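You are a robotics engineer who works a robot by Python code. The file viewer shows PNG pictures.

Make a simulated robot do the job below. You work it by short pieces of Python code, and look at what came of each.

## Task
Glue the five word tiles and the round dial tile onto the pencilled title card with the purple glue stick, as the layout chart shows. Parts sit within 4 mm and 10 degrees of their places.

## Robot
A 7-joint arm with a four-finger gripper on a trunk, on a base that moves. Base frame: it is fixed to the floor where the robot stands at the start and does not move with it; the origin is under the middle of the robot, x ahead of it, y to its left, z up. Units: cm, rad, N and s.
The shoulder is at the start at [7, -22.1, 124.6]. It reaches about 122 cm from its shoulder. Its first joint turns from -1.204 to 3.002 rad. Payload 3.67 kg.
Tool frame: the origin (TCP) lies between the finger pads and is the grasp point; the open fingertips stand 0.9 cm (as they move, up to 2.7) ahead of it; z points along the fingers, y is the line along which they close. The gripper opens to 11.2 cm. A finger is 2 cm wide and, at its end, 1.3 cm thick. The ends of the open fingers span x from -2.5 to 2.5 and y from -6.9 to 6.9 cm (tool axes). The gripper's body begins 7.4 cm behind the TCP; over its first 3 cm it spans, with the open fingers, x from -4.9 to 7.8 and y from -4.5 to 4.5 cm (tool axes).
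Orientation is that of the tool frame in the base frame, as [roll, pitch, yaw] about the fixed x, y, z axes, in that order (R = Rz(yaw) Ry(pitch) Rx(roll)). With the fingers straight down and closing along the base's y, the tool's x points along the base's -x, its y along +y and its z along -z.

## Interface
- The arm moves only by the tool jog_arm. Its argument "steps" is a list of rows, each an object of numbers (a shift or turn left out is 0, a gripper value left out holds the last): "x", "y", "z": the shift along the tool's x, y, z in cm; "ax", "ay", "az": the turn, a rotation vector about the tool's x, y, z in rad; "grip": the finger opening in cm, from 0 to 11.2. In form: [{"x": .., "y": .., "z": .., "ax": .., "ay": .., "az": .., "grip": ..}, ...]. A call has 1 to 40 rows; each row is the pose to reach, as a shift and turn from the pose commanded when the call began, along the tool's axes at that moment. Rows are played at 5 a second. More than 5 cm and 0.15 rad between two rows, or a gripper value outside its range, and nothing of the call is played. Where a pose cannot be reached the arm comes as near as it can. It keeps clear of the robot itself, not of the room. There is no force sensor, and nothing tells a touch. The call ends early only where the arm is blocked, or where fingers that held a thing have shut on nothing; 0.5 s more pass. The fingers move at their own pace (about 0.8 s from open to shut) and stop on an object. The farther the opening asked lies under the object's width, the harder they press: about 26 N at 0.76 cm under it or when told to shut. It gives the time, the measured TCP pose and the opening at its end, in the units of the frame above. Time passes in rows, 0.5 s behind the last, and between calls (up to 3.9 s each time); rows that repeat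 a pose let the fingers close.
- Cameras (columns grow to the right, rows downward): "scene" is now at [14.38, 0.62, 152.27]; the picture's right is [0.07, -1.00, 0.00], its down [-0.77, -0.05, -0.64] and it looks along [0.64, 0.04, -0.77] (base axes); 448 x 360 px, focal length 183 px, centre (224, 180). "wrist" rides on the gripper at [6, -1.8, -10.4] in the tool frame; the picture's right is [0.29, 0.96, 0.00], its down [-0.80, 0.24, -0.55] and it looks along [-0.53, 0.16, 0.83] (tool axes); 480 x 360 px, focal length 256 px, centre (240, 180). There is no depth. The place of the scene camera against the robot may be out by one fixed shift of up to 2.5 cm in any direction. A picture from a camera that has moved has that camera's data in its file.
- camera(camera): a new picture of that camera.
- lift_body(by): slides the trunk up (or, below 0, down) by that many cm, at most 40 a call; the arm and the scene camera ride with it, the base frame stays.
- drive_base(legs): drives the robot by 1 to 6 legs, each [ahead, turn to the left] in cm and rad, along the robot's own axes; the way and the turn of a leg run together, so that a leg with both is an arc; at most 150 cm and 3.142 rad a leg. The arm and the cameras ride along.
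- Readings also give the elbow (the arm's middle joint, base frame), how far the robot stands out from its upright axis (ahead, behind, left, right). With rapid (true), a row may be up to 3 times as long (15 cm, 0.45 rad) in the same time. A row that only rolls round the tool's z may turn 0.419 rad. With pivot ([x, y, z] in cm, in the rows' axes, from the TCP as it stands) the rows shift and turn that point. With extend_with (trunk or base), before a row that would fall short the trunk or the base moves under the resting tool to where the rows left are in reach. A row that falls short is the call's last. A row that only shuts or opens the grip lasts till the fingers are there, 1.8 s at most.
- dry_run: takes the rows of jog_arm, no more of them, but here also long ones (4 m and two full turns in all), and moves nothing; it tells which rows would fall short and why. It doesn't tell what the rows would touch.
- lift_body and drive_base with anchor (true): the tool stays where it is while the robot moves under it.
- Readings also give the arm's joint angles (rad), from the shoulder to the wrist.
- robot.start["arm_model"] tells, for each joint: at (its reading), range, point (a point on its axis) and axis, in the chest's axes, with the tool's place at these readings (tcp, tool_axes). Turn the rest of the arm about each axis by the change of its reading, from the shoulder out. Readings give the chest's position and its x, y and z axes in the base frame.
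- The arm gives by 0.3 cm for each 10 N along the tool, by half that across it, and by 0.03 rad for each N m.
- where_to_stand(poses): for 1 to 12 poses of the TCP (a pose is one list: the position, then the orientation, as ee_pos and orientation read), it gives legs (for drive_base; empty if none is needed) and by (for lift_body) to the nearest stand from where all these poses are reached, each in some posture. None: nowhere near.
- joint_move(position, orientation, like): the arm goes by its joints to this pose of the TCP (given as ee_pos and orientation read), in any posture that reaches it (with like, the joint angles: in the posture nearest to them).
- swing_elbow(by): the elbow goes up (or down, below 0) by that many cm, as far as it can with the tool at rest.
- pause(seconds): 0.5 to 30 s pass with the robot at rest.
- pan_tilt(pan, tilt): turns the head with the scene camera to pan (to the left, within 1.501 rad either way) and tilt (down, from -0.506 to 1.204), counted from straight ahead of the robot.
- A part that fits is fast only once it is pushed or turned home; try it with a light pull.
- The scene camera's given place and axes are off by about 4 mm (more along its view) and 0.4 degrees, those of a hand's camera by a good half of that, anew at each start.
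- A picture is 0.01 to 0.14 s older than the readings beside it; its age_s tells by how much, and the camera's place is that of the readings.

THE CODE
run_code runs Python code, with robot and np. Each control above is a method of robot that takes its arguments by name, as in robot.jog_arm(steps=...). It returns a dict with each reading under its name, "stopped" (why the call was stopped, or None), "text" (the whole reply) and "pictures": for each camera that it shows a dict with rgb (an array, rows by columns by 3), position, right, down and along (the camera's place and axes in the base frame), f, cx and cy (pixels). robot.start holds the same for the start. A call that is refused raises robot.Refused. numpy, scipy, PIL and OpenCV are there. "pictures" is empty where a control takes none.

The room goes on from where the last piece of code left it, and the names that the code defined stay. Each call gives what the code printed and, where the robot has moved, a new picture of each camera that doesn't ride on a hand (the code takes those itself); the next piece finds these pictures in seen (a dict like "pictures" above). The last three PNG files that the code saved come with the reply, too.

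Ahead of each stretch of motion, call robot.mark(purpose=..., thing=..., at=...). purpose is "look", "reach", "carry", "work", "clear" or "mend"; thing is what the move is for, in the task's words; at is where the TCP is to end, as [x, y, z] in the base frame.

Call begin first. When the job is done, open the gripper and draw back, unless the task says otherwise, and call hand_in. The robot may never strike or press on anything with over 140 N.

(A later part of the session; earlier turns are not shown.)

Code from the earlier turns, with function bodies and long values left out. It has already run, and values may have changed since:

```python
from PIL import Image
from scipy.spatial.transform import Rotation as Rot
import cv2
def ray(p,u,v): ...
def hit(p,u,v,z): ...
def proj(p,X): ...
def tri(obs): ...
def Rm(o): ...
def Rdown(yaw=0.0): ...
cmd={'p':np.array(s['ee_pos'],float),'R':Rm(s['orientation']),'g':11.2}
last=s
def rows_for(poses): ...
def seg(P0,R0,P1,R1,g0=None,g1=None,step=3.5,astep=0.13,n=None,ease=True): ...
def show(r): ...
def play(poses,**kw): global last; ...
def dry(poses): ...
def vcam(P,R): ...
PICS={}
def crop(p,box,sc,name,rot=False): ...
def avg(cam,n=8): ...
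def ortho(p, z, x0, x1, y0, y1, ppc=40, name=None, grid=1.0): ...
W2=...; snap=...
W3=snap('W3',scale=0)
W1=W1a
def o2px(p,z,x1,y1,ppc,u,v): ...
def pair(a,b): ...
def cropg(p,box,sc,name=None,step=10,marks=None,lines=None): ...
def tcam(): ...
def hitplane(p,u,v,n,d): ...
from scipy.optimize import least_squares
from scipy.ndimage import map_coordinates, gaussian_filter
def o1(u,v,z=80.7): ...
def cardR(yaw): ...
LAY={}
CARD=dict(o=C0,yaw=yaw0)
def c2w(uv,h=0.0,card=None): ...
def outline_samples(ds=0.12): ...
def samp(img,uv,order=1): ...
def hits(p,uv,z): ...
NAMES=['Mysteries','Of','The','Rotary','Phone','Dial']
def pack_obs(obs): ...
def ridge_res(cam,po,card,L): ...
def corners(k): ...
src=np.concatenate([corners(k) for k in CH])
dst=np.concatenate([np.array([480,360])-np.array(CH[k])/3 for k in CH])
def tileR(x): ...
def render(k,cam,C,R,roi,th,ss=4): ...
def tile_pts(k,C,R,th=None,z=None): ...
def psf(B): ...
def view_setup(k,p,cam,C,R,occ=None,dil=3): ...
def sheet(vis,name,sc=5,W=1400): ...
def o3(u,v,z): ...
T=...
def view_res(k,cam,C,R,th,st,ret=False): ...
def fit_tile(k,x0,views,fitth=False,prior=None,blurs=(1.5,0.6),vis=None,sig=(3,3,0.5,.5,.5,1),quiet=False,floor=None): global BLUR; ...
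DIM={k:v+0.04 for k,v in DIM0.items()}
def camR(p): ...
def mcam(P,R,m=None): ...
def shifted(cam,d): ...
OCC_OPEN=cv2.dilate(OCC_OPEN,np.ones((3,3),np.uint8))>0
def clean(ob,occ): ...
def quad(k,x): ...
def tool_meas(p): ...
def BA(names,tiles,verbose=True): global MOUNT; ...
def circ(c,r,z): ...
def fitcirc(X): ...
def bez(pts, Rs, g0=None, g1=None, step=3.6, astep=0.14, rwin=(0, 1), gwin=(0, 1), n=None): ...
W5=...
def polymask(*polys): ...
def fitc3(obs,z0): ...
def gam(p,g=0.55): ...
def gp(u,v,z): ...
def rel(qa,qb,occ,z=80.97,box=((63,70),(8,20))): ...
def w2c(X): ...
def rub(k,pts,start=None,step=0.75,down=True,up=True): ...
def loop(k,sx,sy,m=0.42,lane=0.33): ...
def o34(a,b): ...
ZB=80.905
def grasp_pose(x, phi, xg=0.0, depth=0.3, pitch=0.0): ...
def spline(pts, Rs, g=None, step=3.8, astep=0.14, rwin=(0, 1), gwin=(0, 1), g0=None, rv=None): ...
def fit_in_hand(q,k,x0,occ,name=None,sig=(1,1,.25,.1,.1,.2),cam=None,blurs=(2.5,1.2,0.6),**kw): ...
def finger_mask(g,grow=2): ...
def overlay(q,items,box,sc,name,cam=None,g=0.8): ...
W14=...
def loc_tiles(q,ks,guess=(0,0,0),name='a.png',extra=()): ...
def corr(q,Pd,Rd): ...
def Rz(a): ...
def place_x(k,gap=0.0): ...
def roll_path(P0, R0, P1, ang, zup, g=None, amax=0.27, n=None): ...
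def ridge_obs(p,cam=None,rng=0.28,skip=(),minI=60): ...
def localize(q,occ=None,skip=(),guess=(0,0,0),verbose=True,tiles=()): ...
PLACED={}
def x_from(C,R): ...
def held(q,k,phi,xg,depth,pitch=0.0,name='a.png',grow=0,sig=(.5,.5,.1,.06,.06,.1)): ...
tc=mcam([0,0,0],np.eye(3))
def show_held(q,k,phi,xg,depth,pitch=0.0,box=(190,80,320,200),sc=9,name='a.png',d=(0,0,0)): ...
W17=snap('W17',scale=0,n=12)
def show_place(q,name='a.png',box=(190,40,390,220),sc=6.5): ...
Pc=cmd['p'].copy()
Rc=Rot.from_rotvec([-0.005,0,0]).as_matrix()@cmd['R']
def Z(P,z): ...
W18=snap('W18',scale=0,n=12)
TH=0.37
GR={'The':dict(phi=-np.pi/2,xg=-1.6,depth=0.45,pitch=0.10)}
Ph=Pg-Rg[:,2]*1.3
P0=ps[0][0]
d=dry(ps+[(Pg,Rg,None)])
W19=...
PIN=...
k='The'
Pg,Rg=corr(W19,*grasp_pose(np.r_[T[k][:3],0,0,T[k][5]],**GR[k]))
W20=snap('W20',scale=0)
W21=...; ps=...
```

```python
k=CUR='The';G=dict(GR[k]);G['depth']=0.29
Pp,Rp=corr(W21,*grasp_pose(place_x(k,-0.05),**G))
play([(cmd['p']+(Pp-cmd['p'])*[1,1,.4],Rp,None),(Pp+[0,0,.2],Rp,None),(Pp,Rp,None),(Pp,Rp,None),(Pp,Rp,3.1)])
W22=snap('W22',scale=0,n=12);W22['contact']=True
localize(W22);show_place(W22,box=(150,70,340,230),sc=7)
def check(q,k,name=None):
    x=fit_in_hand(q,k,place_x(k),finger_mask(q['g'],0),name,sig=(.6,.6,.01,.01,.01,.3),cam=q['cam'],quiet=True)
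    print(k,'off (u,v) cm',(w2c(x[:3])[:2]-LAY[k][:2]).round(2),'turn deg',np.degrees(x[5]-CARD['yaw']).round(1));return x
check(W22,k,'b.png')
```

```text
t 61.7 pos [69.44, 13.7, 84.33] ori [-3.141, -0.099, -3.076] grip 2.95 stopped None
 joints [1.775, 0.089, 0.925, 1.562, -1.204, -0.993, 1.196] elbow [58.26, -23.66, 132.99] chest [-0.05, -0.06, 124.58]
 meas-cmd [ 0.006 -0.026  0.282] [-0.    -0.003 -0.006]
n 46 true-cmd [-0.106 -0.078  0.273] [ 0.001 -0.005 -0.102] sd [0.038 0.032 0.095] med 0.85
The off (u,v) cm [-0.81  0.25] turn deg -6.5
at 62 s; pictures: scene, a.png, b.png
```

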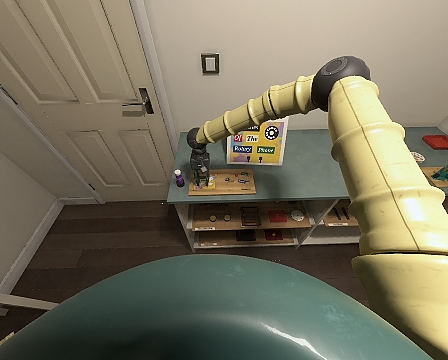

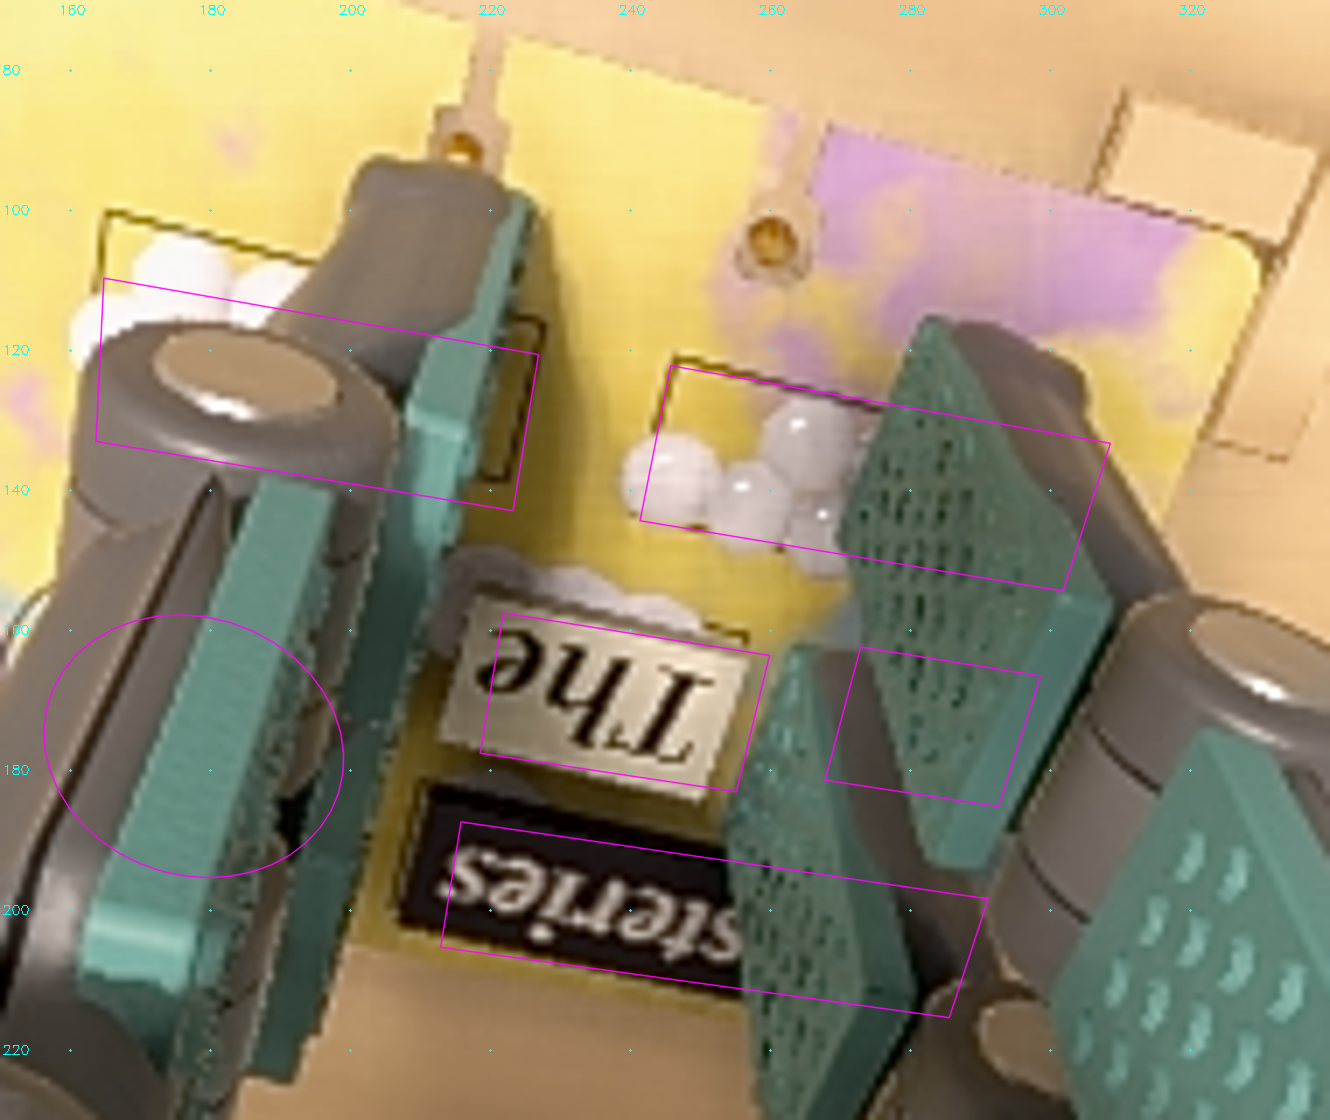

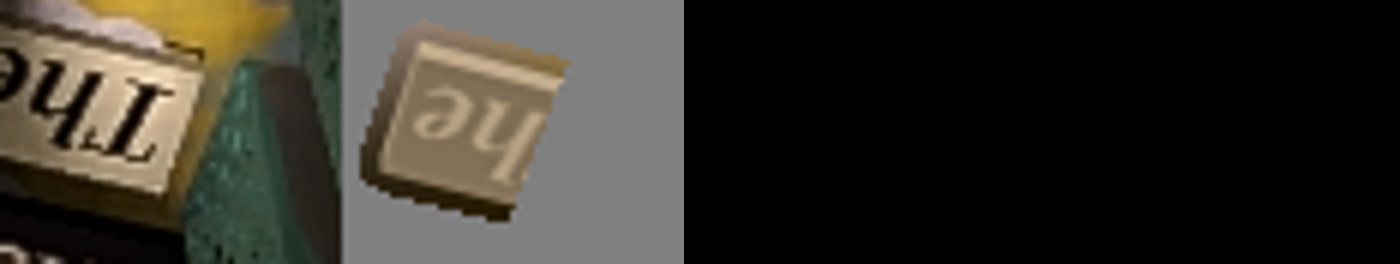

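```python
def localize(q,occ=None,skip=(),verbose=True,tiles=(),extra=()):
    occ=finger_mask(q['g'],4) if occ is None else occ
    P0,R0=tool_meas(q);L=np.array([LAY[k] for k in NAMES]);tq={};sk=tuple(skip)+tuple(PLACED)+(CUR,)
    cf=lambda x:mcam(P0+x[:3],Rot.from_rotvec(x[3:]).as_matrix()@R0)
    x=np.zeros(6);S=np.array([c for k,e,c,n in outline_samples(0.06) if k not in sk])
    if len(S):
        g=np.log(q['rgbf']@np.array([.35,.55,.1])+8).astype(np.float32);bh=np.clip(cv2.morphologyEx(g,cv2.MORPH_BLACKHAT,np.ones((3,3),np.uint8)),0,.5)*~occ
        bh=gaussian_filter(bh,.6);X=c2w(S);c0=cf(x);best=-1
        for dz in np.arange(-.3,.31,.1):
            D=np.stack(np.meshgrid(np.arange(-.45,.46,.04),np.arange(-.45,.46,.04),[dz]),-1).reshape(-1,3)
            sc=samp(bh,proj(c0,X[None]-D[:,None])).sum(1)
            if sc.max()>best: best=sc.max();x[:3]=D[sc.argmax()]
    for it,rng in enumerate((0.22,0.2)):
        ob=clean(ridge_obs(q,cf(x),rng=rng,skip=sk),occ);q['po']=pack_obs(ob) if ob else None
        for k in tiles: tq[k]=proj(cf(x),quad(k,fit_tile(k,PLACED[k],[(q,cf(x),occ)],sig=(1,1,.05,.01,.01,.03),quiet=True,blurs=(2.5,1) if it==0 else (.6,))))
        f=least_squares(lambda x:np.concatenate([ridge_res(cf(x),q['po'],CARD,L)/0.03 if ob else []]+[(proj(cf(x),quad(k,PLACED[k]))-uv).ravel()/0.6 for k,uv in tq.items()]+[(proj(cf(x),X)-uv)/0.6 for X,uv in extra]+[x/[.2,.2,.15,.004,.004,.01]]),x,loss='cauchy',f_scale=1.5,x_scale='jac');x=f.x
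    q['tool']=(P0+x[:3],Rot.from_rotvec(x[3:]).as_matrix()@R0);q['cam']=mcam(*q['tool'])
    if verbose: print('n',len(ob),'true',q['tool'][0],'true-cmd',q['tool'][0]-q['cmdp'],Rot.from_matrix(q['tool'][1]@q['cmdR'].T).as_rotvec(),'sd',np.sqrt(np.diag(np.linalg.inv(f.jac.T@f.jac)))[:3],'med',np.median(abs(f.fun)).round(2))
localize(W21);localize(W22);show_place(W22,box=(150,70,340,230),sc=7)
check(W22,'The','b.png');check(W22,'Mysteries');check(W17,'Mysteries')
print(last['text'])
```

```text
n 22 true [69.261 13.981 85.026] true-cmd [-0.074  0.126 -0.108] [-0.001 -0.     0.001] sd [0.025 0.02  0.069] med 0.22
n 17 true [69.418 13.781 84.262] true-cmd [-0.015  0.055  0.214] [ 0.001 -0.004 -0.008] sd [0.038 0.031 0.142] med 0.17
The off (u,v) cm [1.12 1.  ] turn deg -45.9
Mysteries off (u,v) cm [-0.1 -0. ] turn deg -0.8
Mysteries off (u,v) cm [-0.16 -0.02] turn deg -0.6
time: 61.7
ee_pos: [69.44, 13.7, 84.33]
orientation: [-3.141, -0.099, -3.076]
grip_width: 2.95
joint angles: [1.775, 0.089, 0.925, 1.562, -1.204, -0.993, 1.196]
elbow: [58.26, -23.66, 132.99]
joints allow a turn about the tool's z of: [2.443, -4.189]
trunk travel left (down, up): [-69.4, 14.6]
robot x, y, heading: [-0.08, -0.06, 0.003]
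stands out: [77.5, 28.0, 30.0, 32.4]
chest position: [-0.05, -0.06, 124.58]
chest axes: [[1.0, -0.0001, 0.0002], [0.0001, 1.0, 0.0003], [-0.0002, -0.0003, 1.0]]
head pan, tilt: [0.065, 0.874]
at 62 s; pictures: a.png, b.png
```

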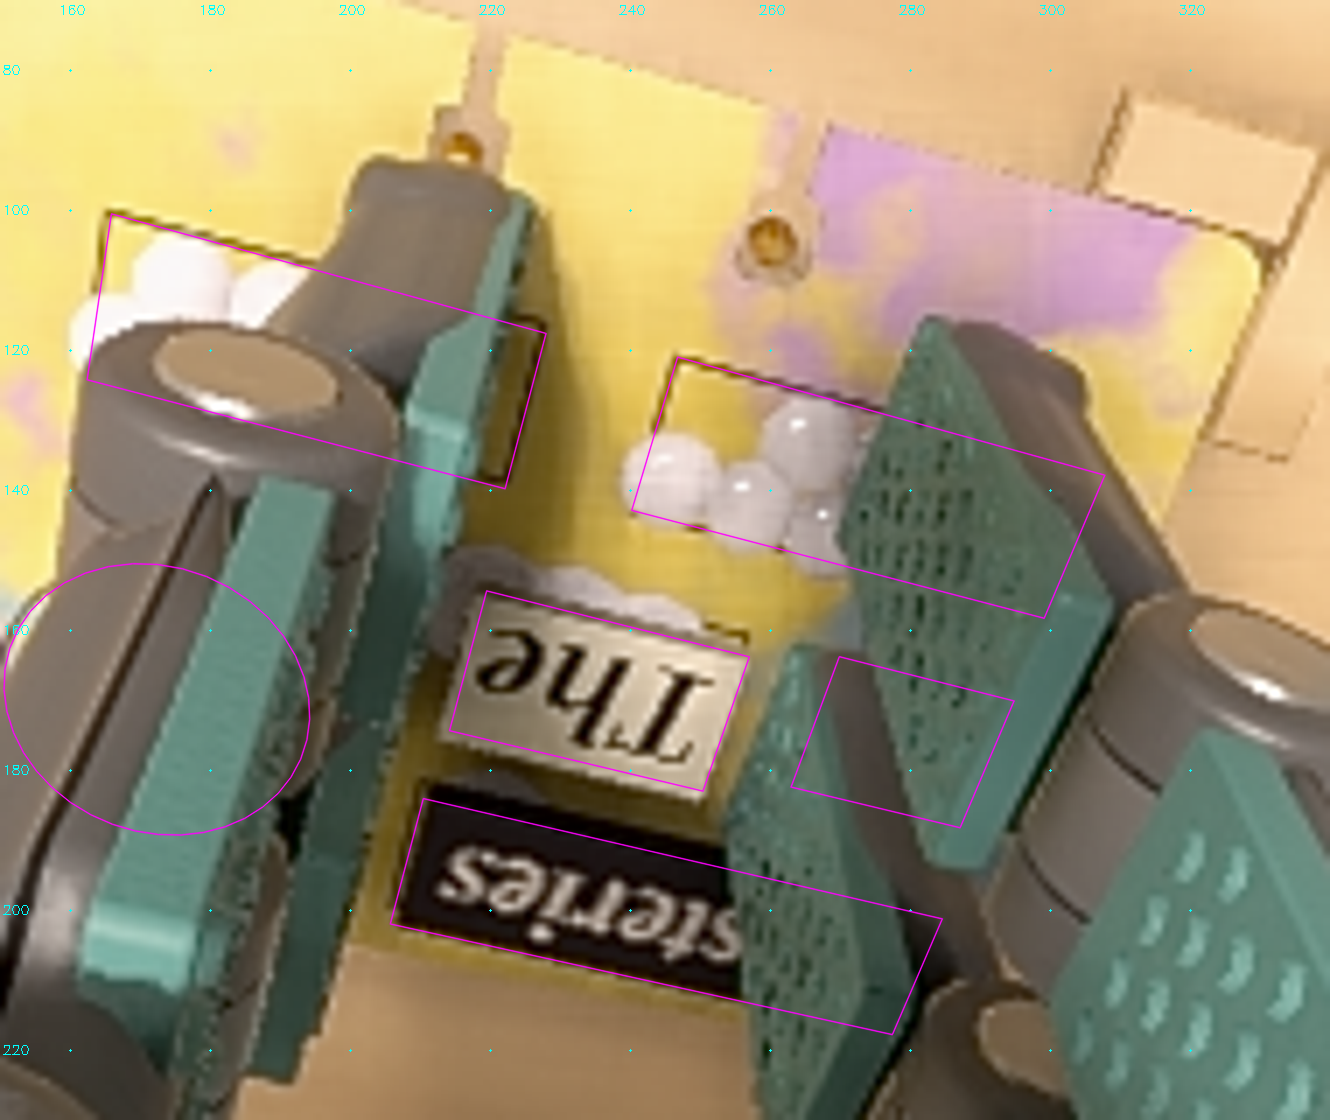

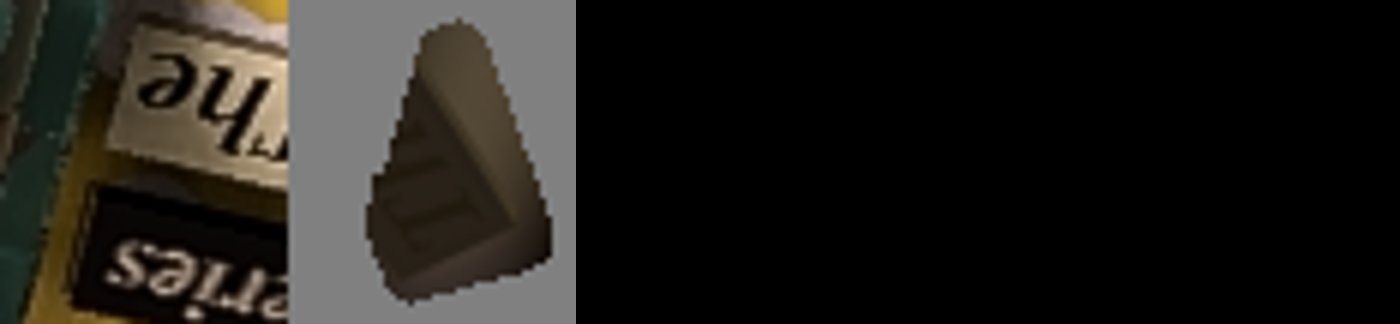

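```python
def rel(qa,qb,z=80.93,box=((61,82),(-12,22)),guess=None):
    xs,ys=np.meshgrid(np.arange(*box[0],.07),np.arange(*box[1],.07));X=np.c_[xs.ravel(),ys.ravel(),np.full(xs.size,z)]
    c=w2c(X);X=X[(c[:,0]>-7.6)&(c[:,0]<24.2)&(c[:,1]>-7.5)&(c[:,1]<8.8)]
    def hp(q): g=np.log(q['rgbf'][...,1]+10);return gaussian_filter(g,.9)-gaussian_filter(g,3)
    occ=finger_mask(qa['g'],10)|finger_mask(qb['g'],10)|finger_mask(0,10)
    A,B=hp(qa),hp(qb);o=occ.astype(float);P,R=qa['tool'];R=qb['cmdR']@qa['cmdR'].T@R;P=P+qb['cmdp']-qa['cmdp']
    ua,ub=proj(qa['cam'],X),proj(mcam(P,R),X);m=(samp(o,ua)<.1)&(samp(o,ub)<.1)&(ua.min(1)>6)&(ub.min(1)>6)&(ua[:,0]<474)&(ub[:,0]<474);X=X[m];a=samp(A,ua[m]);best=None
    for z0 in (0,.15,.3):
        f=least_squares(lambda x:np.r_[samp(B,proj(mcam(P+x[:3],Rot.from_rotvec(x[3:]*.1).as_matrix()@R),X))-a,x[3:]*2],np.r_[0,0,z0,0,0,0]+1e-3,loss='soft_l1',f_scale=.05)
        if best is None or f.cost<best.cost: best=f
    return best.x*[1,1,1,.1,.1,.1]
for a,b in (('W14','W15'),('W16','W17'),('W16','W18'),('W19','W20'),('W21','W22')): print(a,b,rel(PICS[a],PICS[b]),PICS[b]['cmdp']-PICS[a]['cmdp'])
def check(q,k,name=None):
    x=fit_in_hand(q,k,place_x(k),finger_mask(q['g'],0),name,sig=(.2,.2,.01,.01,.01,.1),cam=q['cam'],quiet=True,blurs=(0.9,0.6))
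    print(k,'off (u,v) cm',(w2c(x[:3])[:2]-LAY[k][:2]).round(2),'turn deg',np.degrees(x[5]-CARD['yaw']).round(1));return x
check(W22,'The')
```

```text
W14 W15 [-0.101  0.009  0.201  0.002 -0.016 -0.001] [-0.239 -0.276 -1.252]
W16 W17 [-0.017  0.015  0.254  0.004 -0.001 -0.001] [-0.036  0.178 -0.915]
W16 W18 [ 0.057  0.046  0.358  0.001 -0.002 -0.001] [-0.036  0.178 -0.889]
W19 W20 [ 0.145 -0.007  0.043 -0.002  0.004  0.002] [-0.134  0.015 -1.087]
W21 W22 [ 0.055 -0.095  0.274  0.011 -0.011 -0.006] [ 0.099 -0.129 -1.086]
The off (u,v) cm [0.03 0.08] turn deg -0.4
at 62 s; pictures: none, as the robot has not moved
```

```python
def side_view(q,x,y0,y1,z0,z1,ppc=150,g=.7):
    ys,zs=np.meshgrid(y0+(np.arange(int((y1-y0)*ppc))+.5)/ppc,z0+(np.arange(int((z1-z0)*ppc))+.5)/ppc)
    uv=proj(tc,np.stack([np.full_like(ys,x),ys,zs],-1)).astype(np.float32)-.5
    im=cv2.remap(gam(q,g)['rgb'],uv[...,0],uv[...,1],cv2.INTER_CUBIC)
    for z in np.arange(np.ceil(z0*2)/2,z1,.5):
        v=int((z-z0)*ppc);im[v,::6]=(0,255,255);cv2.putText(im,'%.1f'%z,(0,v),0,.4,(0,255,255),1)
    return im
r1=np.concatenate([side_view(W2,2.47,5.1,7.3,-.6,1.9),side_view(W2,-.53,5.1,7.3,-.6,1.9),side_view(W2,2.47,-7.3,-5.1,-.6,1.9),side_view(W2,-.53,-7.3,-5.1,-.6,1.9)],1)
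r2=np.concatenate([side_view(W19,2.47,1.4,3.6,1.1,3.6),side_view(W19,-.53,1.4,3.6,1.1,3.6),side_view(W5,2.47,2.3,4.5,1.1,3.6),side_view(W5,-.53,2.3,4.5,1.1,3.6)],1)
w=min(r1.shape[1],r2.shape[1]);Image.fromarray(np.concatenate([r1[:,:w],r2[:,:w]],0)).save('a.png')
```

```text
at 62 s; pictures: a.png
```

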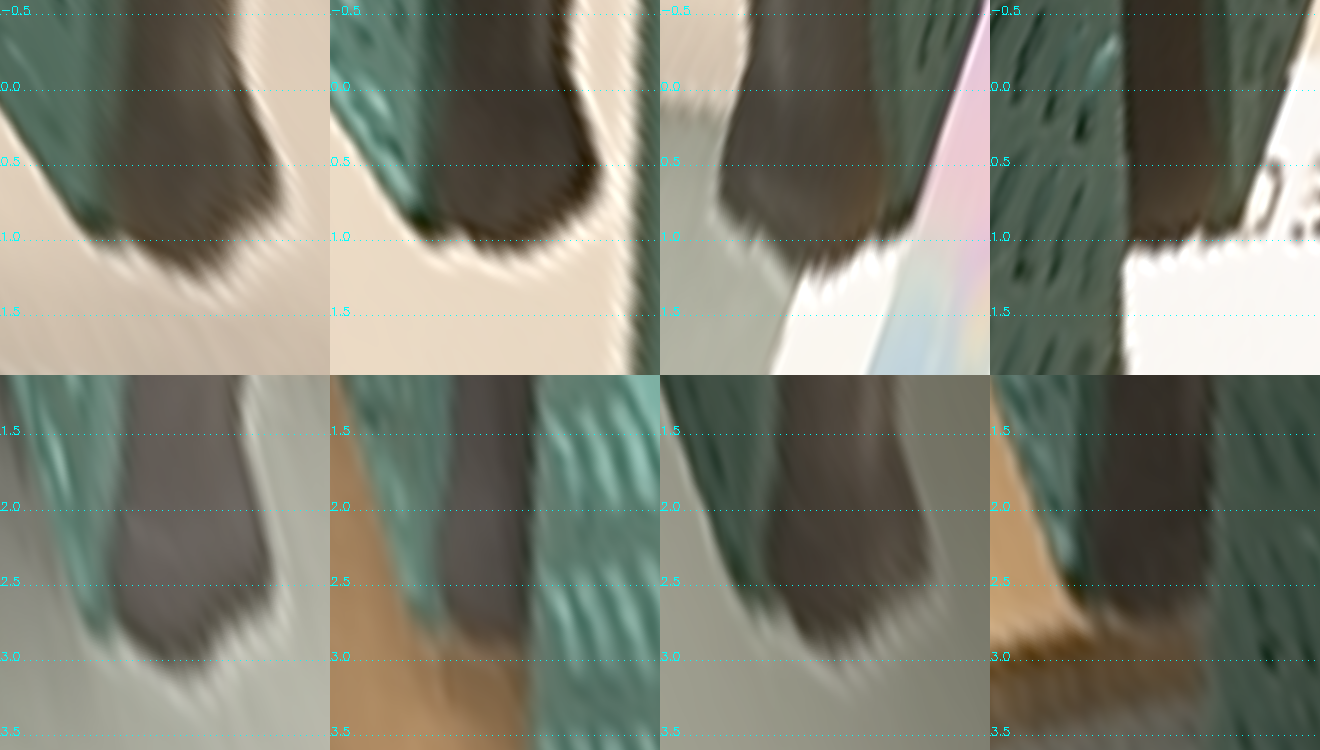

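```python
ZT=2.96
PLACED['Mysteries']=np.r_[c2w(LAY['Mysteries'][:2]+[-0.13,-0.01],TH),0,0,CARD['yaw']-np.radians(.7)]
PLACED['The']=np.r_[c2w(LAY['The'][:2]+[0.02,0.07],TH),0,0,CARD['yaw']-np.radians(.4)]
def press(k,phi,xg,off=(0,0),zp=83.78,hold=8,pitch=0.0,lift=0.0):
    Pp,Rp=grasp_pose(PLACED[k],phi,xg,0.0,pitch);Pp=Pp+np.r_[off,zp-(CARD['o'][2]+TH+ZT)];P0=cmd['p'].copy();R0=cmd['R']
    Rh=Rot.from_matrix([R0,Rp]).mean().as_matrix()
    robot.mark(purpose='work',thing='press the %s on'%('dial tile' if k=='Dial' else 'word tile '+k),at=Pp.tolist())
    top=max(P0[2]+.75,Pp[2]+1.2)+lift
    ps=[(Z(P0,top-.1),R0,None),(Z((P0+Pp)/2,top+.1),Rh,None),(Z(Pp,top),Rp,0.2),(Z(Pp,(top+Pp[2]+.8)/2),Rp,0.2),(Pp+[0,0,.95],Rp,None),(Pp+[0,0,.5],Rp,None)]+[(Pp,Rp,None)]*hold
    return play(ps)
press('The',-np.pi/2,-1.5)
W23=snap('W23',scale=0,n=12);W23['contact']=True;localize(W23);show_place(W23,box=(130,50,350,230),sc=6)
# dial: options for the hand's side
xd=T['Dial'];Rt=tileR(xd);down=np.array([0,0,-1.])@Rt;phi_d=np.arctan2(down[1],down[0]);print('downhill in tile',np.degrees(phi_d),'tilt',np.degrees(np.hypot(*xd[3:5])))
def foot(P,R,g):
    out=[]
    for sy in(1,-1):
        for x0,x1 in((.45,2.6),(-2.6,-.45)):
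            xs,ys=np.meshgrid(np.linspace(x0,x1,12),np.linspace(g/2,g/2+1.35,9));out.append(P+np.c_[xs.ravel(),sy*ys.ravel(),np.full(xs.size,ZT)]@R.T)
    return np.concatenate(out)
RESTS=[(w2c([75.84,-1.21,0])[:2],1.3,0.96),(w2c([70.84,-1.54,0])[:2],3.05,0.96),(w2c([71.545,-9.18,0])[:2],3.3,0.96),(w2c([76.6,-7.85,0])[:2],1.6,1.6),(w2c([66.45,-9.85,0])[:2],4.55,0.96)]
def height(X,skip=()):
    c=w2c(X);h=np.full(len(X),ZB);nm=np.array(['board']*len(X),object)
    def put(m,z,n): z=np.broadcast_to(z,h.shape);m=m&(z>h);h[m]=z[m];nm[m]=n
    put((abs(c[:,0]+.15)<5.1)&(abs(c[:,1]+.05)<4.1),CARD['o'][2],'card')
    put((abs(c[:,0]+.15)<6)&(abs(c[:,1]+.05)<5)&(abs(c[:,0]+.15)>3.5)&(abs(c[:,1]+.05)>2.5)&~((abs(c[:,0]+.15)<5.1)&(abs(c[:,1]+.05)<4.1)),81.15,'bracket')
    for (u,v),L,Wd in RESTS: put((c[:,0]<u+.1)&(c[:,0]>u-L-.1)&(c[:,1]>v-.1)&(c[:,1]<v+Wd+.1),81.55,'rest')
    for k in NAMES:
        if k in skip: continue
        x=PLACED.get(k,T[k]);R=tileR(x);z=x[2]-((X[:,:2]-x[:2])@R[:2,2])/R[2,2];l=(np.c_[X[:,:2],z]-x[:3])@R
        put(np.hypot(l[:,0],l[:,1])<DIM[k][0]/2+.1 if k=='Dial' else (abs(l[:,0])<DIM[k][0]/2+.1)&(abs(l[:,1])<DIM[k][1]/2+.1),z,k)
    return h,nm
def clearance(P,R,gs,skip=()):
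    X=np.concatenate([foot(P,R,g) for g in gs]);h,nm=height(X,skip);d=X[:,2]-h
    return {n:round(float(d[nm==n].min()),2) for n in set(nm)}
for dphi in (-30,-15,0,15,30):
  for pitch in (0,0.1,0.17):
    G=dict(phi=phi_d+np.pi+np.radians(dphi),xg=-1.75,depth=0.33,pitch=pitch)
    print(dphi,pitch,clearance(*grasp_pose(xd,**G),(2.75,3.7),('Dial',)),clearance(*grasp_pose(place_x('Dial'),**G),(2.75,3.3),('Dial',)))
```

```text
t 64.6 pos [69.15, 13.84, 84.07] ori [-3.139, 0.002, -3.076] grip 0.0 stopped None
 joints [1.812, 0.075, 0.89, 1.623, -1.309, -0.918, 1.307] elbow [58.24, -23.29, 134.81] chest [-0.05, -0.07, 124.57]
 meas-cmd [-0.06   0.004  0.29 ] [-0.002 -0.002 -0.002]
n 33 true [69.27  13.788 84.096] true-cmd [ 0.06  -0.048  0.316] [-0.002 -0.001 -0.008] sd [0.047 0.029 0.125] med 0.2
downhill in tile 29.666170293075012 tilt 24.016192390481876
-30 0 {'rest': 0.18, 'board': -0.41} {'bracket': -0.12, 'The': -0.33, 'board': 0.12, 'card': 0.04, 'Mysteries': -0.33}
-30 0.1 {'rest': 0.18, 'board': -0.49} {'bracket': -0.21, 'The': -0.09, 'board': 0.04, 'card': -0.04, 'Mysteries': -0.07}
-30 0.17 {'rest': 0.17, 'board': -0.54} {'bracket': -0.27, 'The': 0.11, 'board': -0.02, 'card': -0.1, 'Mysteries': 0.11}
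-15 0 {'rest': 0.16, 'board': -0.13} {'card': 0.04, 'Mysteries': -0.33, 'board': 0.12}
-15 0.1 {'rest': 0.29, 'board': -0.21} {'card': -0.04, 'Mysteries': -0.11, 'board': 0.04}
-15 0.17 {'rest': 0.32, 'board': -0.26} {'card': -0.1, 'Mysteries': 0.04, 'board': -0.02}
0 0 {'rest': 0.18, 'board': 0.19} {'card': 0.04, 'The': -0.33, 'Mysteries': -0.33, 'board': 0.12}
0 0.1 {'rest': 0.34, 'board': 0.12} {'card': -0.04, 'The': 0.01, 'Mysteries': -0.11, 'board': 0.04}
0 0.17 {'rest': 0.4, 'board': 0.07} {'card': -0.1, 'The': 0.24, 'Mysteries': 0.04, 'board': -0.02}
15 0 {'rest': 0.26, 'board': -0.13} {'card': 0.04, 'The': -0.33, 'Mysteries': -0.33, 'board': 0.12}
15 0.1 {'rest': 0.37, 'board': -0.21} {'card': -0.04, 'The': -0.11, 'Mysteries': -0.26, 'board': 0.04}
15 0.17 {'rest': 0.83, 'board': -0.26} {'card': -0.1, 'The': 0.04, 'Mysteries': -0.21, 'board': -0.02}
30 0 {'rest': 0.35, 'board': -0.41} {'card': 0.04, 'The': -0.33, 'Mysteries': -0.33, 'board': 0.12}
30 0.1 {'rest': 0.58, 'board': -0.49} {'card': -0.04, 'The': -0.11, 'Mysteries': -0.34, 'board': 0.04}
30 0.17 {'rest': 0.81, 'board': -0.54} {'card': -0.1, 'The': 0.04, 'Mysteries': -0.34, 'board': -0.02}
at 65 s; pictures: scene, a.png
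```

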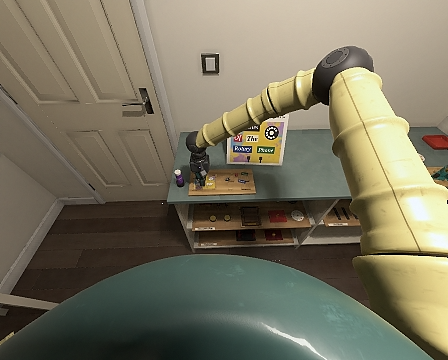

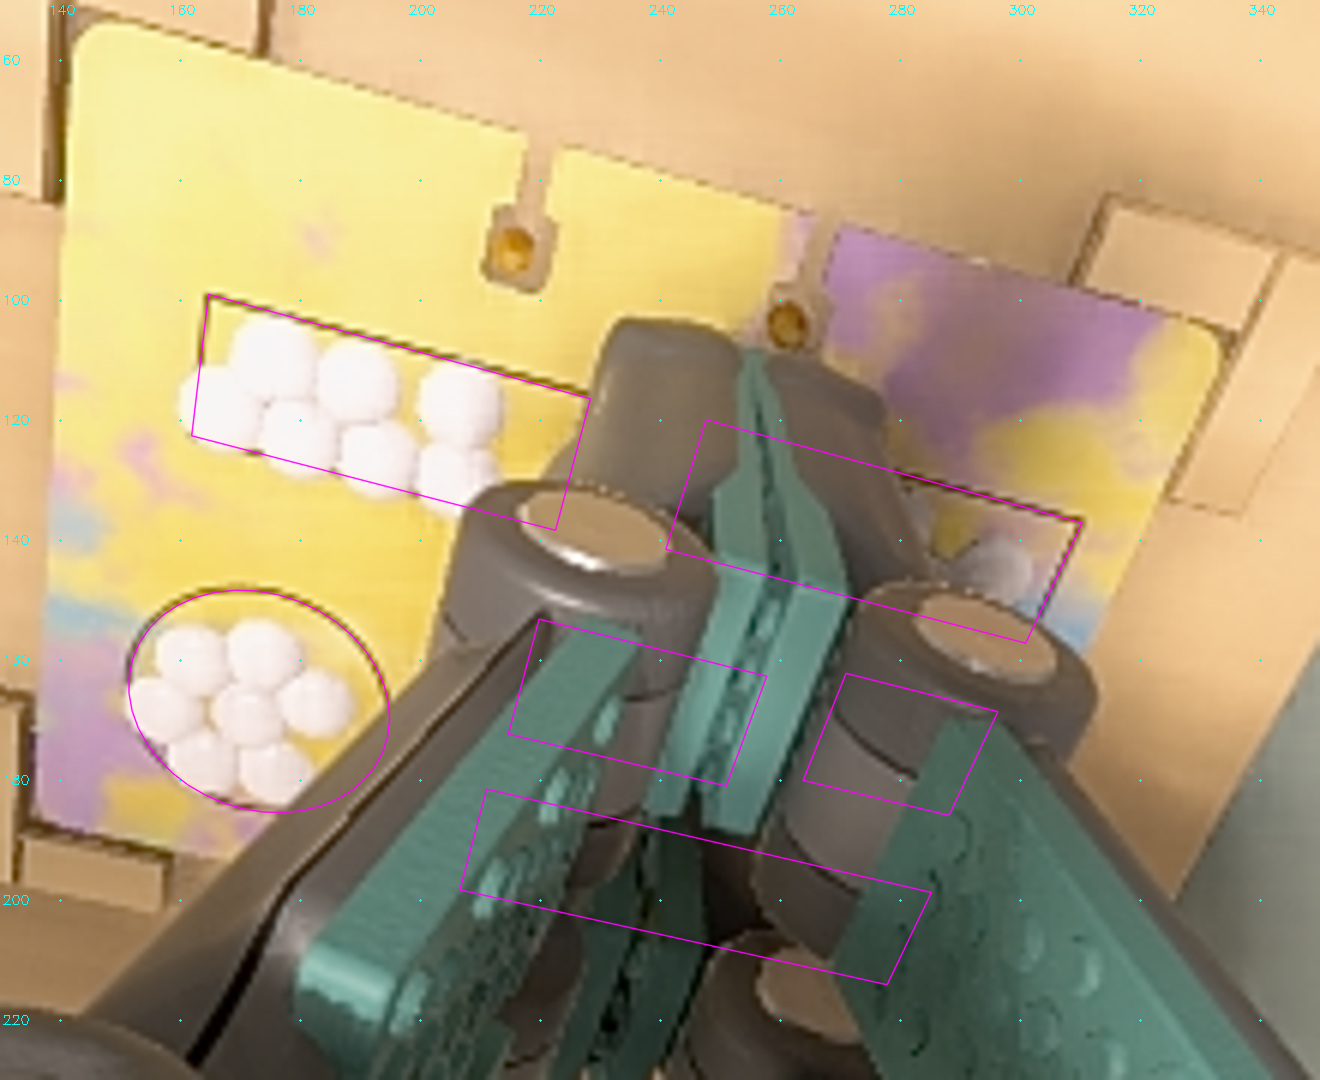

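```python
c2=mcam(*tool_meas(W2))
BL,e=tri([(c2,480-333/3,360-1016/3),(W3['cam'],480-729/3,360-440/3),(W14['cam'],1001/2.8,446/2.8)]);print(BL,e)
K=np.array([[256.2,0,240],[0,256.2,180],[0,0,1]]);ok,rv,tv=cv2.solvePnP(np.c_[src,np.zeros(len(src))],dst.astype(float),K,None)
RC=camR(c2)@cv2.Rodrigues(rv)[0];print(RC)
TL=hitplane(c2,480-519/3,360-480/3,RC[:,2],RC[:,2]@BL);print(TL,np.linalg.norm(TL-BL))
def body_pts():
    b=[[x,y,z] for x in np.linspace(-4.9,7.8,6) for y in np.linspace(-4.8,4.8,5) for z in (-7.4,-10,-13)]+[[x,y,z] for x in(-5,0,5) for y in(-5,0,5) for z in(-15,-17)]
    a=np.linspace(0,2*np.pi,16);b+=[[r*np.cos(t),r*np.sin(t),z] for t in a for z,r in((-19,5),(-22,6),(-25,5))]
    b+=[[x,y,z] for x in(-2.8,2.8) for y in(-4.5,4.5) for z in(-2,-5)]
    return np.array(b)
BP=body_pts()
def room_clear(poses):
    m=[99,99,99]
    for P,R,*_ in poses:
        X=P+BP@R.T;l=(X-BL)@RC;d=np.linalg.norm(l-np.clip(l,[0,0,-6],[31,np.linalg.norm(TL-BL),0]),axis=1)
        ds=np.hypot(np.clip(np.hypot(X[:,0]-68.8,X[:,1]-25.1)-1.4,0,None),np.clip(X[:,2]-89.1,0,None))
        m=[min(m[0],d.min()),min(m[1],ds.min()),min(m[2],X[:,2].min()-ZB)]
    return dict(zip(('chart','stick','board'),np.round(m,1).tolist()))
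for pitch in (0,0.08,0.2):
    G=dict(phi=phi_d+np.pi,xg=-1.75,depth=0.35,pitch=pitch)
    print(pitch,room_clear([grasp_pose(xd,**G)]),room_clear([grasp_pose(place_x('Dial'),**G)]),clearance(*grasp_pose(place_x('Dial'),**G),(2.75,3.3),('Dial',)))
for pitch in (-0.36,-0.42):
    G=dict(phi=phi_d+np.pi,xg=2.0,depth=0.35,pitch=pitch)
    print(pitch,room_clear([grasp_pose(xd,**G)]),room_clear([grasp_pose(place_x('Dial'),**G)]),clearance(*grasp_pose(xd,**G),(2.75,3.7),('Dial',)),clearance(*grasp_pose(place_x('Dial'),**G),(2.75,3.3),('Dial',)))
```

```text
[84.499  2.925 80.302] [array([-0.5, -1. ]), array([0.9, 1.1]), array([-0.7,  0.1])]
[[ 0.013  0.507 -0.862]
 [-1.    -0.008 -0.02 ]
 [-0.017  0.862  0.507]]
[ 97.792   3.262 102.926] 26.24214737578011
0 {'chart': 8.5, 'stick': 16.5, 'board': 4.6} {'chart': 13.3, 'stick': 3.9, 'board': 5.1} {'card': 0.02, 'The': -0.35, 'Mysteries': -0.35, 'board': 0.1}
0.08 {'chart': 7.6, 'stick': 16.5, 'board': 4.4} {'chart': 12.7, 'stick': 5.1, 'board': 5.0} {'card': -0.05, 'The': -0.08, 'Mysteries': -0.17, 'board': 0.04}
0.2 {'chart': 5.8, 'stick': 16.5, 'board': 3.9} {'chart': 11.5, 'stick': 6.7, 'board': 4.8} {'card': -0.15, 'The': 0.32, 'Mysteries': 0.09, 'board': -0.07}
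-0.36 {'chart': 8.4, 'stick': 16.7, 'board': 5.2} {'chart': 12.3, 'stick': 3.4, 'board': 4.5} {'rest': -0.34, 'board': 0.25} {'bracket': 0.72, 'card': -0.19, 'board': -0.11}
-0.42 {'chart': 8.8, 'stick': 16.7, 'board': 5.5} {'chart': 12.7, 'stick': 2.6, 'board': 4.3} {'rest': -0.12, 'board': 0.52} {'bracket': 0.86, 'card': -0.22, 'board': -0.14}
at 65 s; pictures: none, as the robot has not moved
```

```python
k='Dial';GR[k]=dict(phi=phi_d+np.pi,xg=-1.8,depth=0.34,pitch=0.19)
def reach(k,g,hov=1.4,name=None,x=None,arch=2.3):
    Pg,Rg=grasp_pose(T[k] if x is None else x,**GR[k]);Ph=Pg-Rg[:,2]*hov
    ps=[(cmd['p']+[0,0,.9],cmd['R'],None)];P0=ps[0][0]
    # plan on the fingertips' middle so that they stay clear while the hand tilts
    t0=P0+cmd['R'][:,2]*ZT;t1=Ph+Rg[:,2]*ZT;mid=(t0+t1)/2;mid[2]=max(t0[2],t1[2])+arch*.7
    sp=spline([t0,t0+(t1-t0)*[.03,.03,0]+[0,0,1.3],mid,t1-Rg[:,2]*.9+(t0-t1)*[.03,.03,0],t1],[cmd['R'],Rg],g=g,rwin=(.05,.95),gwin=(.05,1),astep=0.135,step=3.4)
    ps+=[(P-R[:,2]*ZT,R,gg) for P,R,gg in sp]
    print(len(ps),room_clear(ps+[(Pg,Rg)]),[min(clearance(P,R,(0,g/2,g)).values()) for P,R,_ in ps],clearance(Pg,Rg,(g,g-.8),(k,)))
    d=dry(ps+[(Pg,Rg,None)])
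    if 'every row' not in d['text']: return None
    robot.mark(purpose='reach',thing='round dial tile' if k=='Dial' else 'word tile '+k,at=Pg.tolist())
    play(ps);return snap(name,scale=2.8,n=12)
W24=reach(k,4.2,name='W24')
if W24:
    loc_tiles(W24,['Dial','Of','Phone'],name='b.png')
    overlay(W24,[(k,T[k]) for k in ('Dial','Of','Phone','Rotary')]+list(PLACED.items()),(0,80,480,280),3,'a.png',cam=W24['cam'])
```

```text
9 {'chart': 6.0, 'stick': 5.8, 'board': 4.0} [0.36, 1.93, 2.8, 3.1, 3.3, 3.08, 2.7, 2.13, 0.97] {'rest': 0.43, 'board': 0.07}
every row is in reach
t 66.8 pos [72.65, 2.38, 85.99] ori [-3.141, -0.612, -2.743] grip 4.24 stopped None
 joints [1.66, 0.141, 0.97, 1.255, -0.939, -1.573, 0.517] elbow [58.76, -26.37, 127.04] chest [-0.0, -0.03, 124.56]
 meas-cmd [-0.117  0.224 -0.049] [-0.002  0.002 -0.002]
Dial C [71.925  1.806 81.545] tilt [-9.8 20.4] yaw 83.5 th 0.373 rms 11.71 sd [0.004 0.002 0.022] [0.4 0.5 0.1] bottom z [80.671 81.73 ]
Of C [75.459 -2.668 81.234] tilt [ 0.2 -0.5] yaw -81.1 th 0.37 rms 0.0 sd [1.   1.   0.15] [2.9 2.9 5.7] bottom z [80.87 80.85 80.86 80.87]
Phone C [75.994 -6.932 81.572] tilt [ -2.6 -48.7] yaw -4.4 th 0.383 rms 15.47 sd [0.006 0.026 0.058] [0.3 0.4 0.2] bottom z [81.89 81.83 80.75 80.81]
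true-cmd [ 0.109  0.108 -0.077] [ 0.003  0.002 -0.001] sd [0.027 0.025 0.053] rms 0.48
at 67 s; pictures: scene, W24.png, b.png, a.png
```

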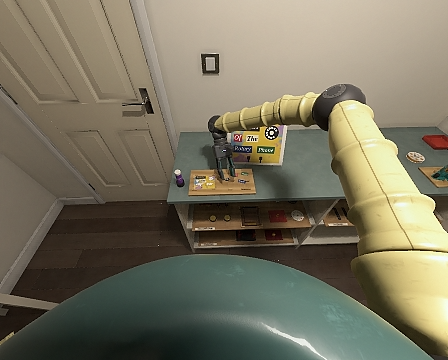

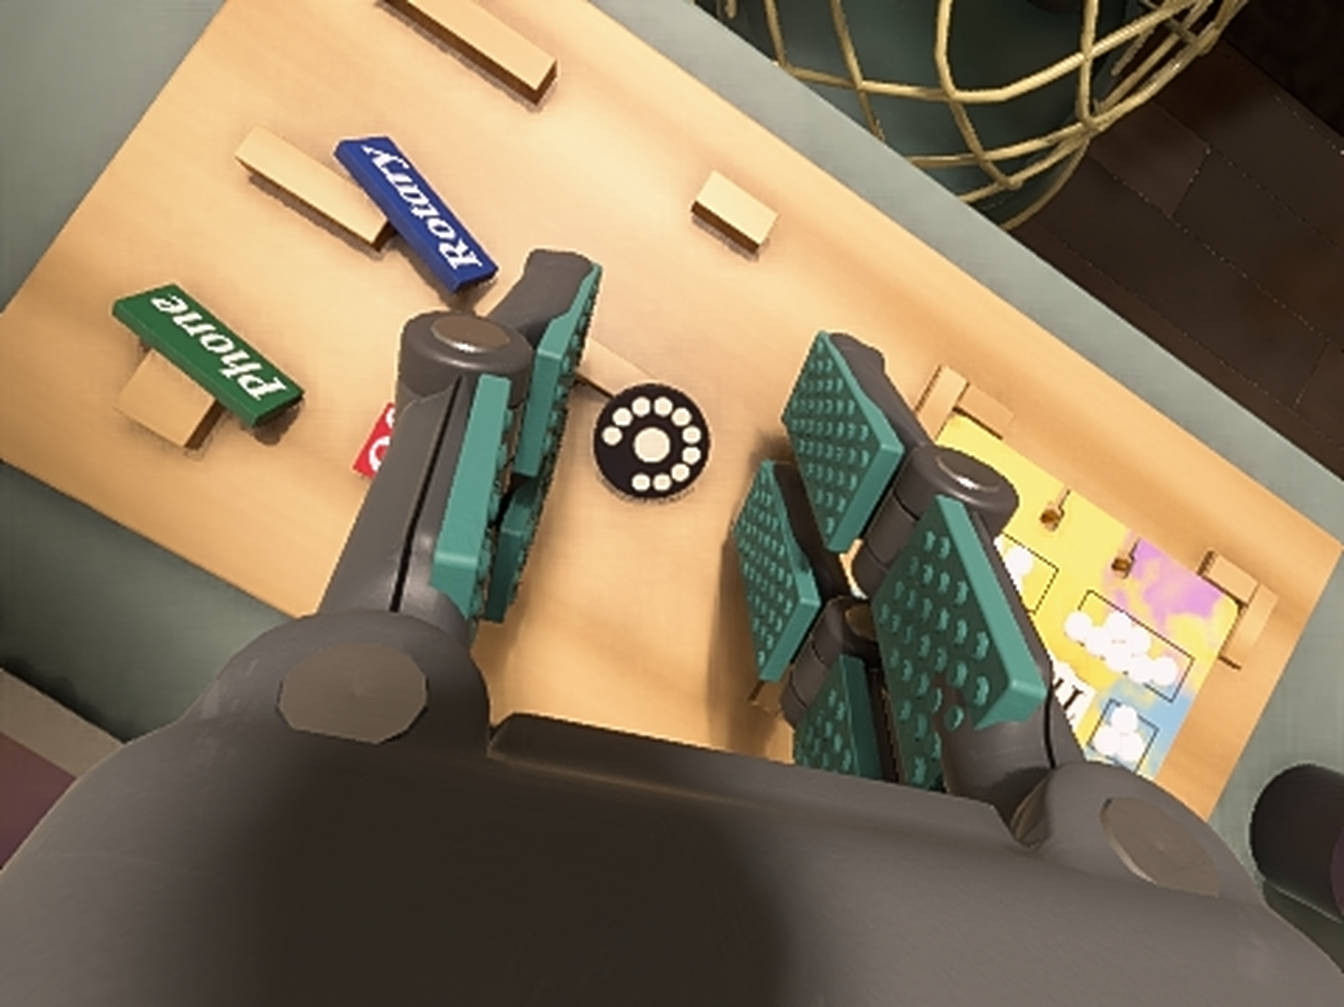

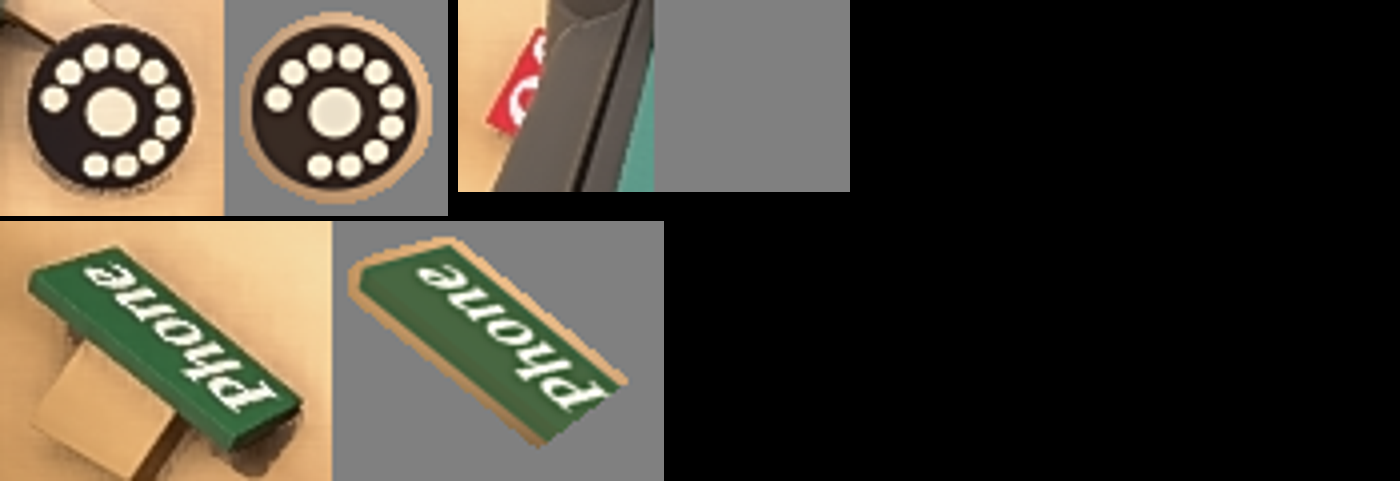

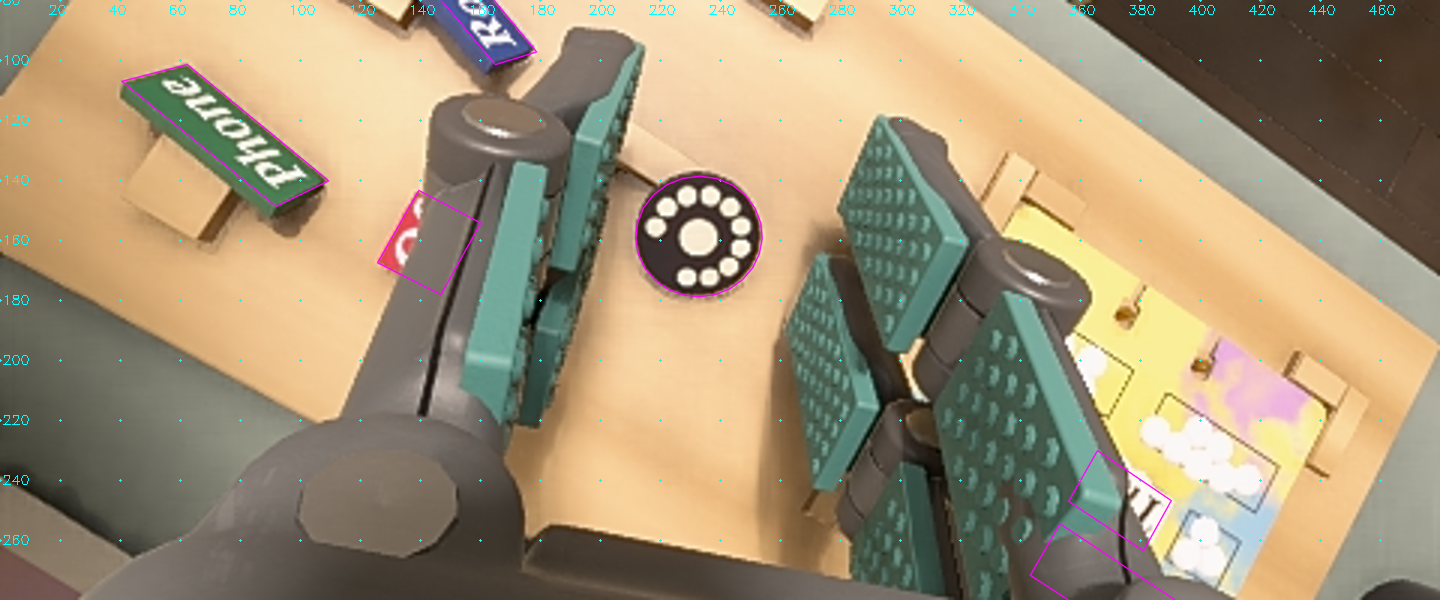

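```python
loc_tiles(W24,['Dial','Rotary','Phone'],guess=(.1,.1,-.08),name=None,extra=[(PIN[0],np.array([1050/2.8,516/2.8])),(PIN[1],np.array([1122/2.8,565/2.8]))])
for kk in ('Rotary','Phone','Dial'):
    T[kk]=fit_tile(kk,T[kk],[(PICS[n],PICS[n]['cam'],OCC_OPEN if n in('W1','W3','W4') else finger_mask(PICS[n]['g'])) for n in ('W1','W3','W4','W14','W24') if kk in PICS[n]['tq']],blurs=(0.6,))
def pick(q,k,gmid,gshut,x=None):
    Pg,Rg=corr(q,*grasp_pose(T[k] if x is None else x,**GR[k]));d=Pg-cmd['p'];ax=Rg[:,2]*(d@Rg[:,2])
    play([(cmd['p']+(d-ax)+ax*.5,Rg,None),(Pg-ax*.1,Rg,gmid),(Pg,Rg,gmid),(Pg,Rg,gshut),(Pg,Rg,gshut)])
def carry(k,name,gap=1.2,liftdir=None,arch=1.8):
    Pp,Rp=grasp_pose(place_x(k,gap),**GR[k]);pv=np.array([GR[k]['xg'],0,ZT]);R0=cmd['R']
    t0=cmd['p']+R0@pv;t1=Pp+Rp@pv;ld=np.array([0,0,1.]) if liftdir is None else np.array(liftdir,float)
    mid=(t0+t1)/2;mid[2]=t1[2]+arch
    ps=[(cmd['p']+ld*.7,R0,None)];t0=t0+ld*.7
    sp=spline([t0,t0+ld*1.0+(t1-t0)*[.03,.03,0],mid,t1+[0,0,.8]+(t0-t1)*[.04,.04,0],t1],[R0,Rp],rwin=(.03,.97),astep=0.14,step=3.2)
    ps+=[(P-R@pv,R,None) for P,R,_ in sp]
    print(len(ps),room_clear(ps),[min(clearance(P,R,(last['grip_width'],),(k,)).values()) for P,R,_ in ps])
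    d=dry(ps)
    if 'every row' not in d['text']: return None
    robot.mark(purpose='carry',thing='round dial tile' if k=='Dial' else 'word tile '+k,at=(Pp-[0,0,gap]).tolist())
    play(ps);return snap(name,scale=2.8,n=16)
k='Dial';pick(W24,k,3.7,2.2)
W25=snap('W25',scale=0);show_held(W25,k,**GR[k],box=(180,110,310,230),name='a.png')
if last['grip_width']>2.45:
    W26=carry(k,'W26');CUR=None;localize(W26,skip=('Dial',));show_held(W26,k,**GR[k],box=(180,110,310,230),name='b.png')
```

```text
Dial C [71.927  1.835 81.494] tilt [-10.1  20.2] yaw 83.4 th 0.373 rms 12.17 sd [0.004 0.002 0.022] [0.4 0.5 0.1] bottom z [80.623 81.677]
Rotary C [70.775 -5.482 81.448] tilt [-10.6 -43.9] yaw -12.8 th 0.396 rms 16.76 sd [0.009 0.016 0.042] [0.2 0.3 0.2] bottom z [81.66 81.69 80.68 80.64]
Phone C [75.998 -6.9   81.593] tilt [ -2.8 -49. ] yaw -4.3 th 0.383 rms 15.25 sd [0.006 0.026 0.057] [0.3 0.4 0.2] bottom z [81.91 81.86 80.78 80.82]
true-cmd [ 0.096  0.138 -0.111] [-0.    -0.002 -0.002] sd [0.026 0.019 0.027] rms 0.52
Rotary C [70.804 -5.433 81.573] tilt [-10.1 -44.5] yaw -13.2 th 0.396 rms 17.5 sd [0.001 0.002 0.004] [0.1 0.2 0.1] bottom z [81.82 81.8  80.78 80.79]
Phone C [75.997 -6.89  81.613] tilt [ -2.7 -49. ] yaw -4.3 th 0.384 rms 14.0 sd [0.002 0.004 0.007] [0.1 0.3 0.1] bottom z [81.93 81.88 80.79 80.85]
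Dial C [71.964  1.816 81.733] tilt [-10.   22.3] yaw 83.4 th 0.373 rms 14.21 sd [0.001 0.001 0.003] [0.2 0.2 0.1] bottom z [80.824 81.963]
t 68.7 pos [71.85, 1.85, 85.06] ori [-3.13, -0.616, -2.738] grip 2.68 stopped None
 joints [1.656, 0.145, 0.956, 1.276, -0.946, -1.559, 0.522] elbow [59.01, -26.33, 127.06] chest [-0.0, -0.04, 124.56]
 meas-cmd [-0.105  0.109  0.07 ] [-0.002 -0.004  0.005]
13 {'chart': 6.4, 'stick': 7.4, 'board': 4.8} [0.85, 1.96, 2.23, 2.37, 2.47, 2.29, 2.35, 2.4, 2.42, 2.29, 2.18, 2.02, 1.08]
every row is in reach
t 71.9 pos [71.61, 11.4, 85.52] ori [3.138, -0.196, 2.165] grip 2.68 stopped None
 joints [1.881, 0.108, 0.775, 1.588, -0.937, -0.747, 2.011] elbow [57.3, -25.29, 137.66] chest [-0.0, -0.05, 124.53]
 meas-cmd [0.079 0.045 0.055] [0.007 0.    0.001]
n 98 true [71.701 11.344 85.362] true-cmd [ 0.17  -0.01  -0.103] [ 0.003 -0.    -0.011] sd [0.024 0.02  0.048] med 0.28
at 72 s; pictures: scene, a.png, W26.png, b.png
```

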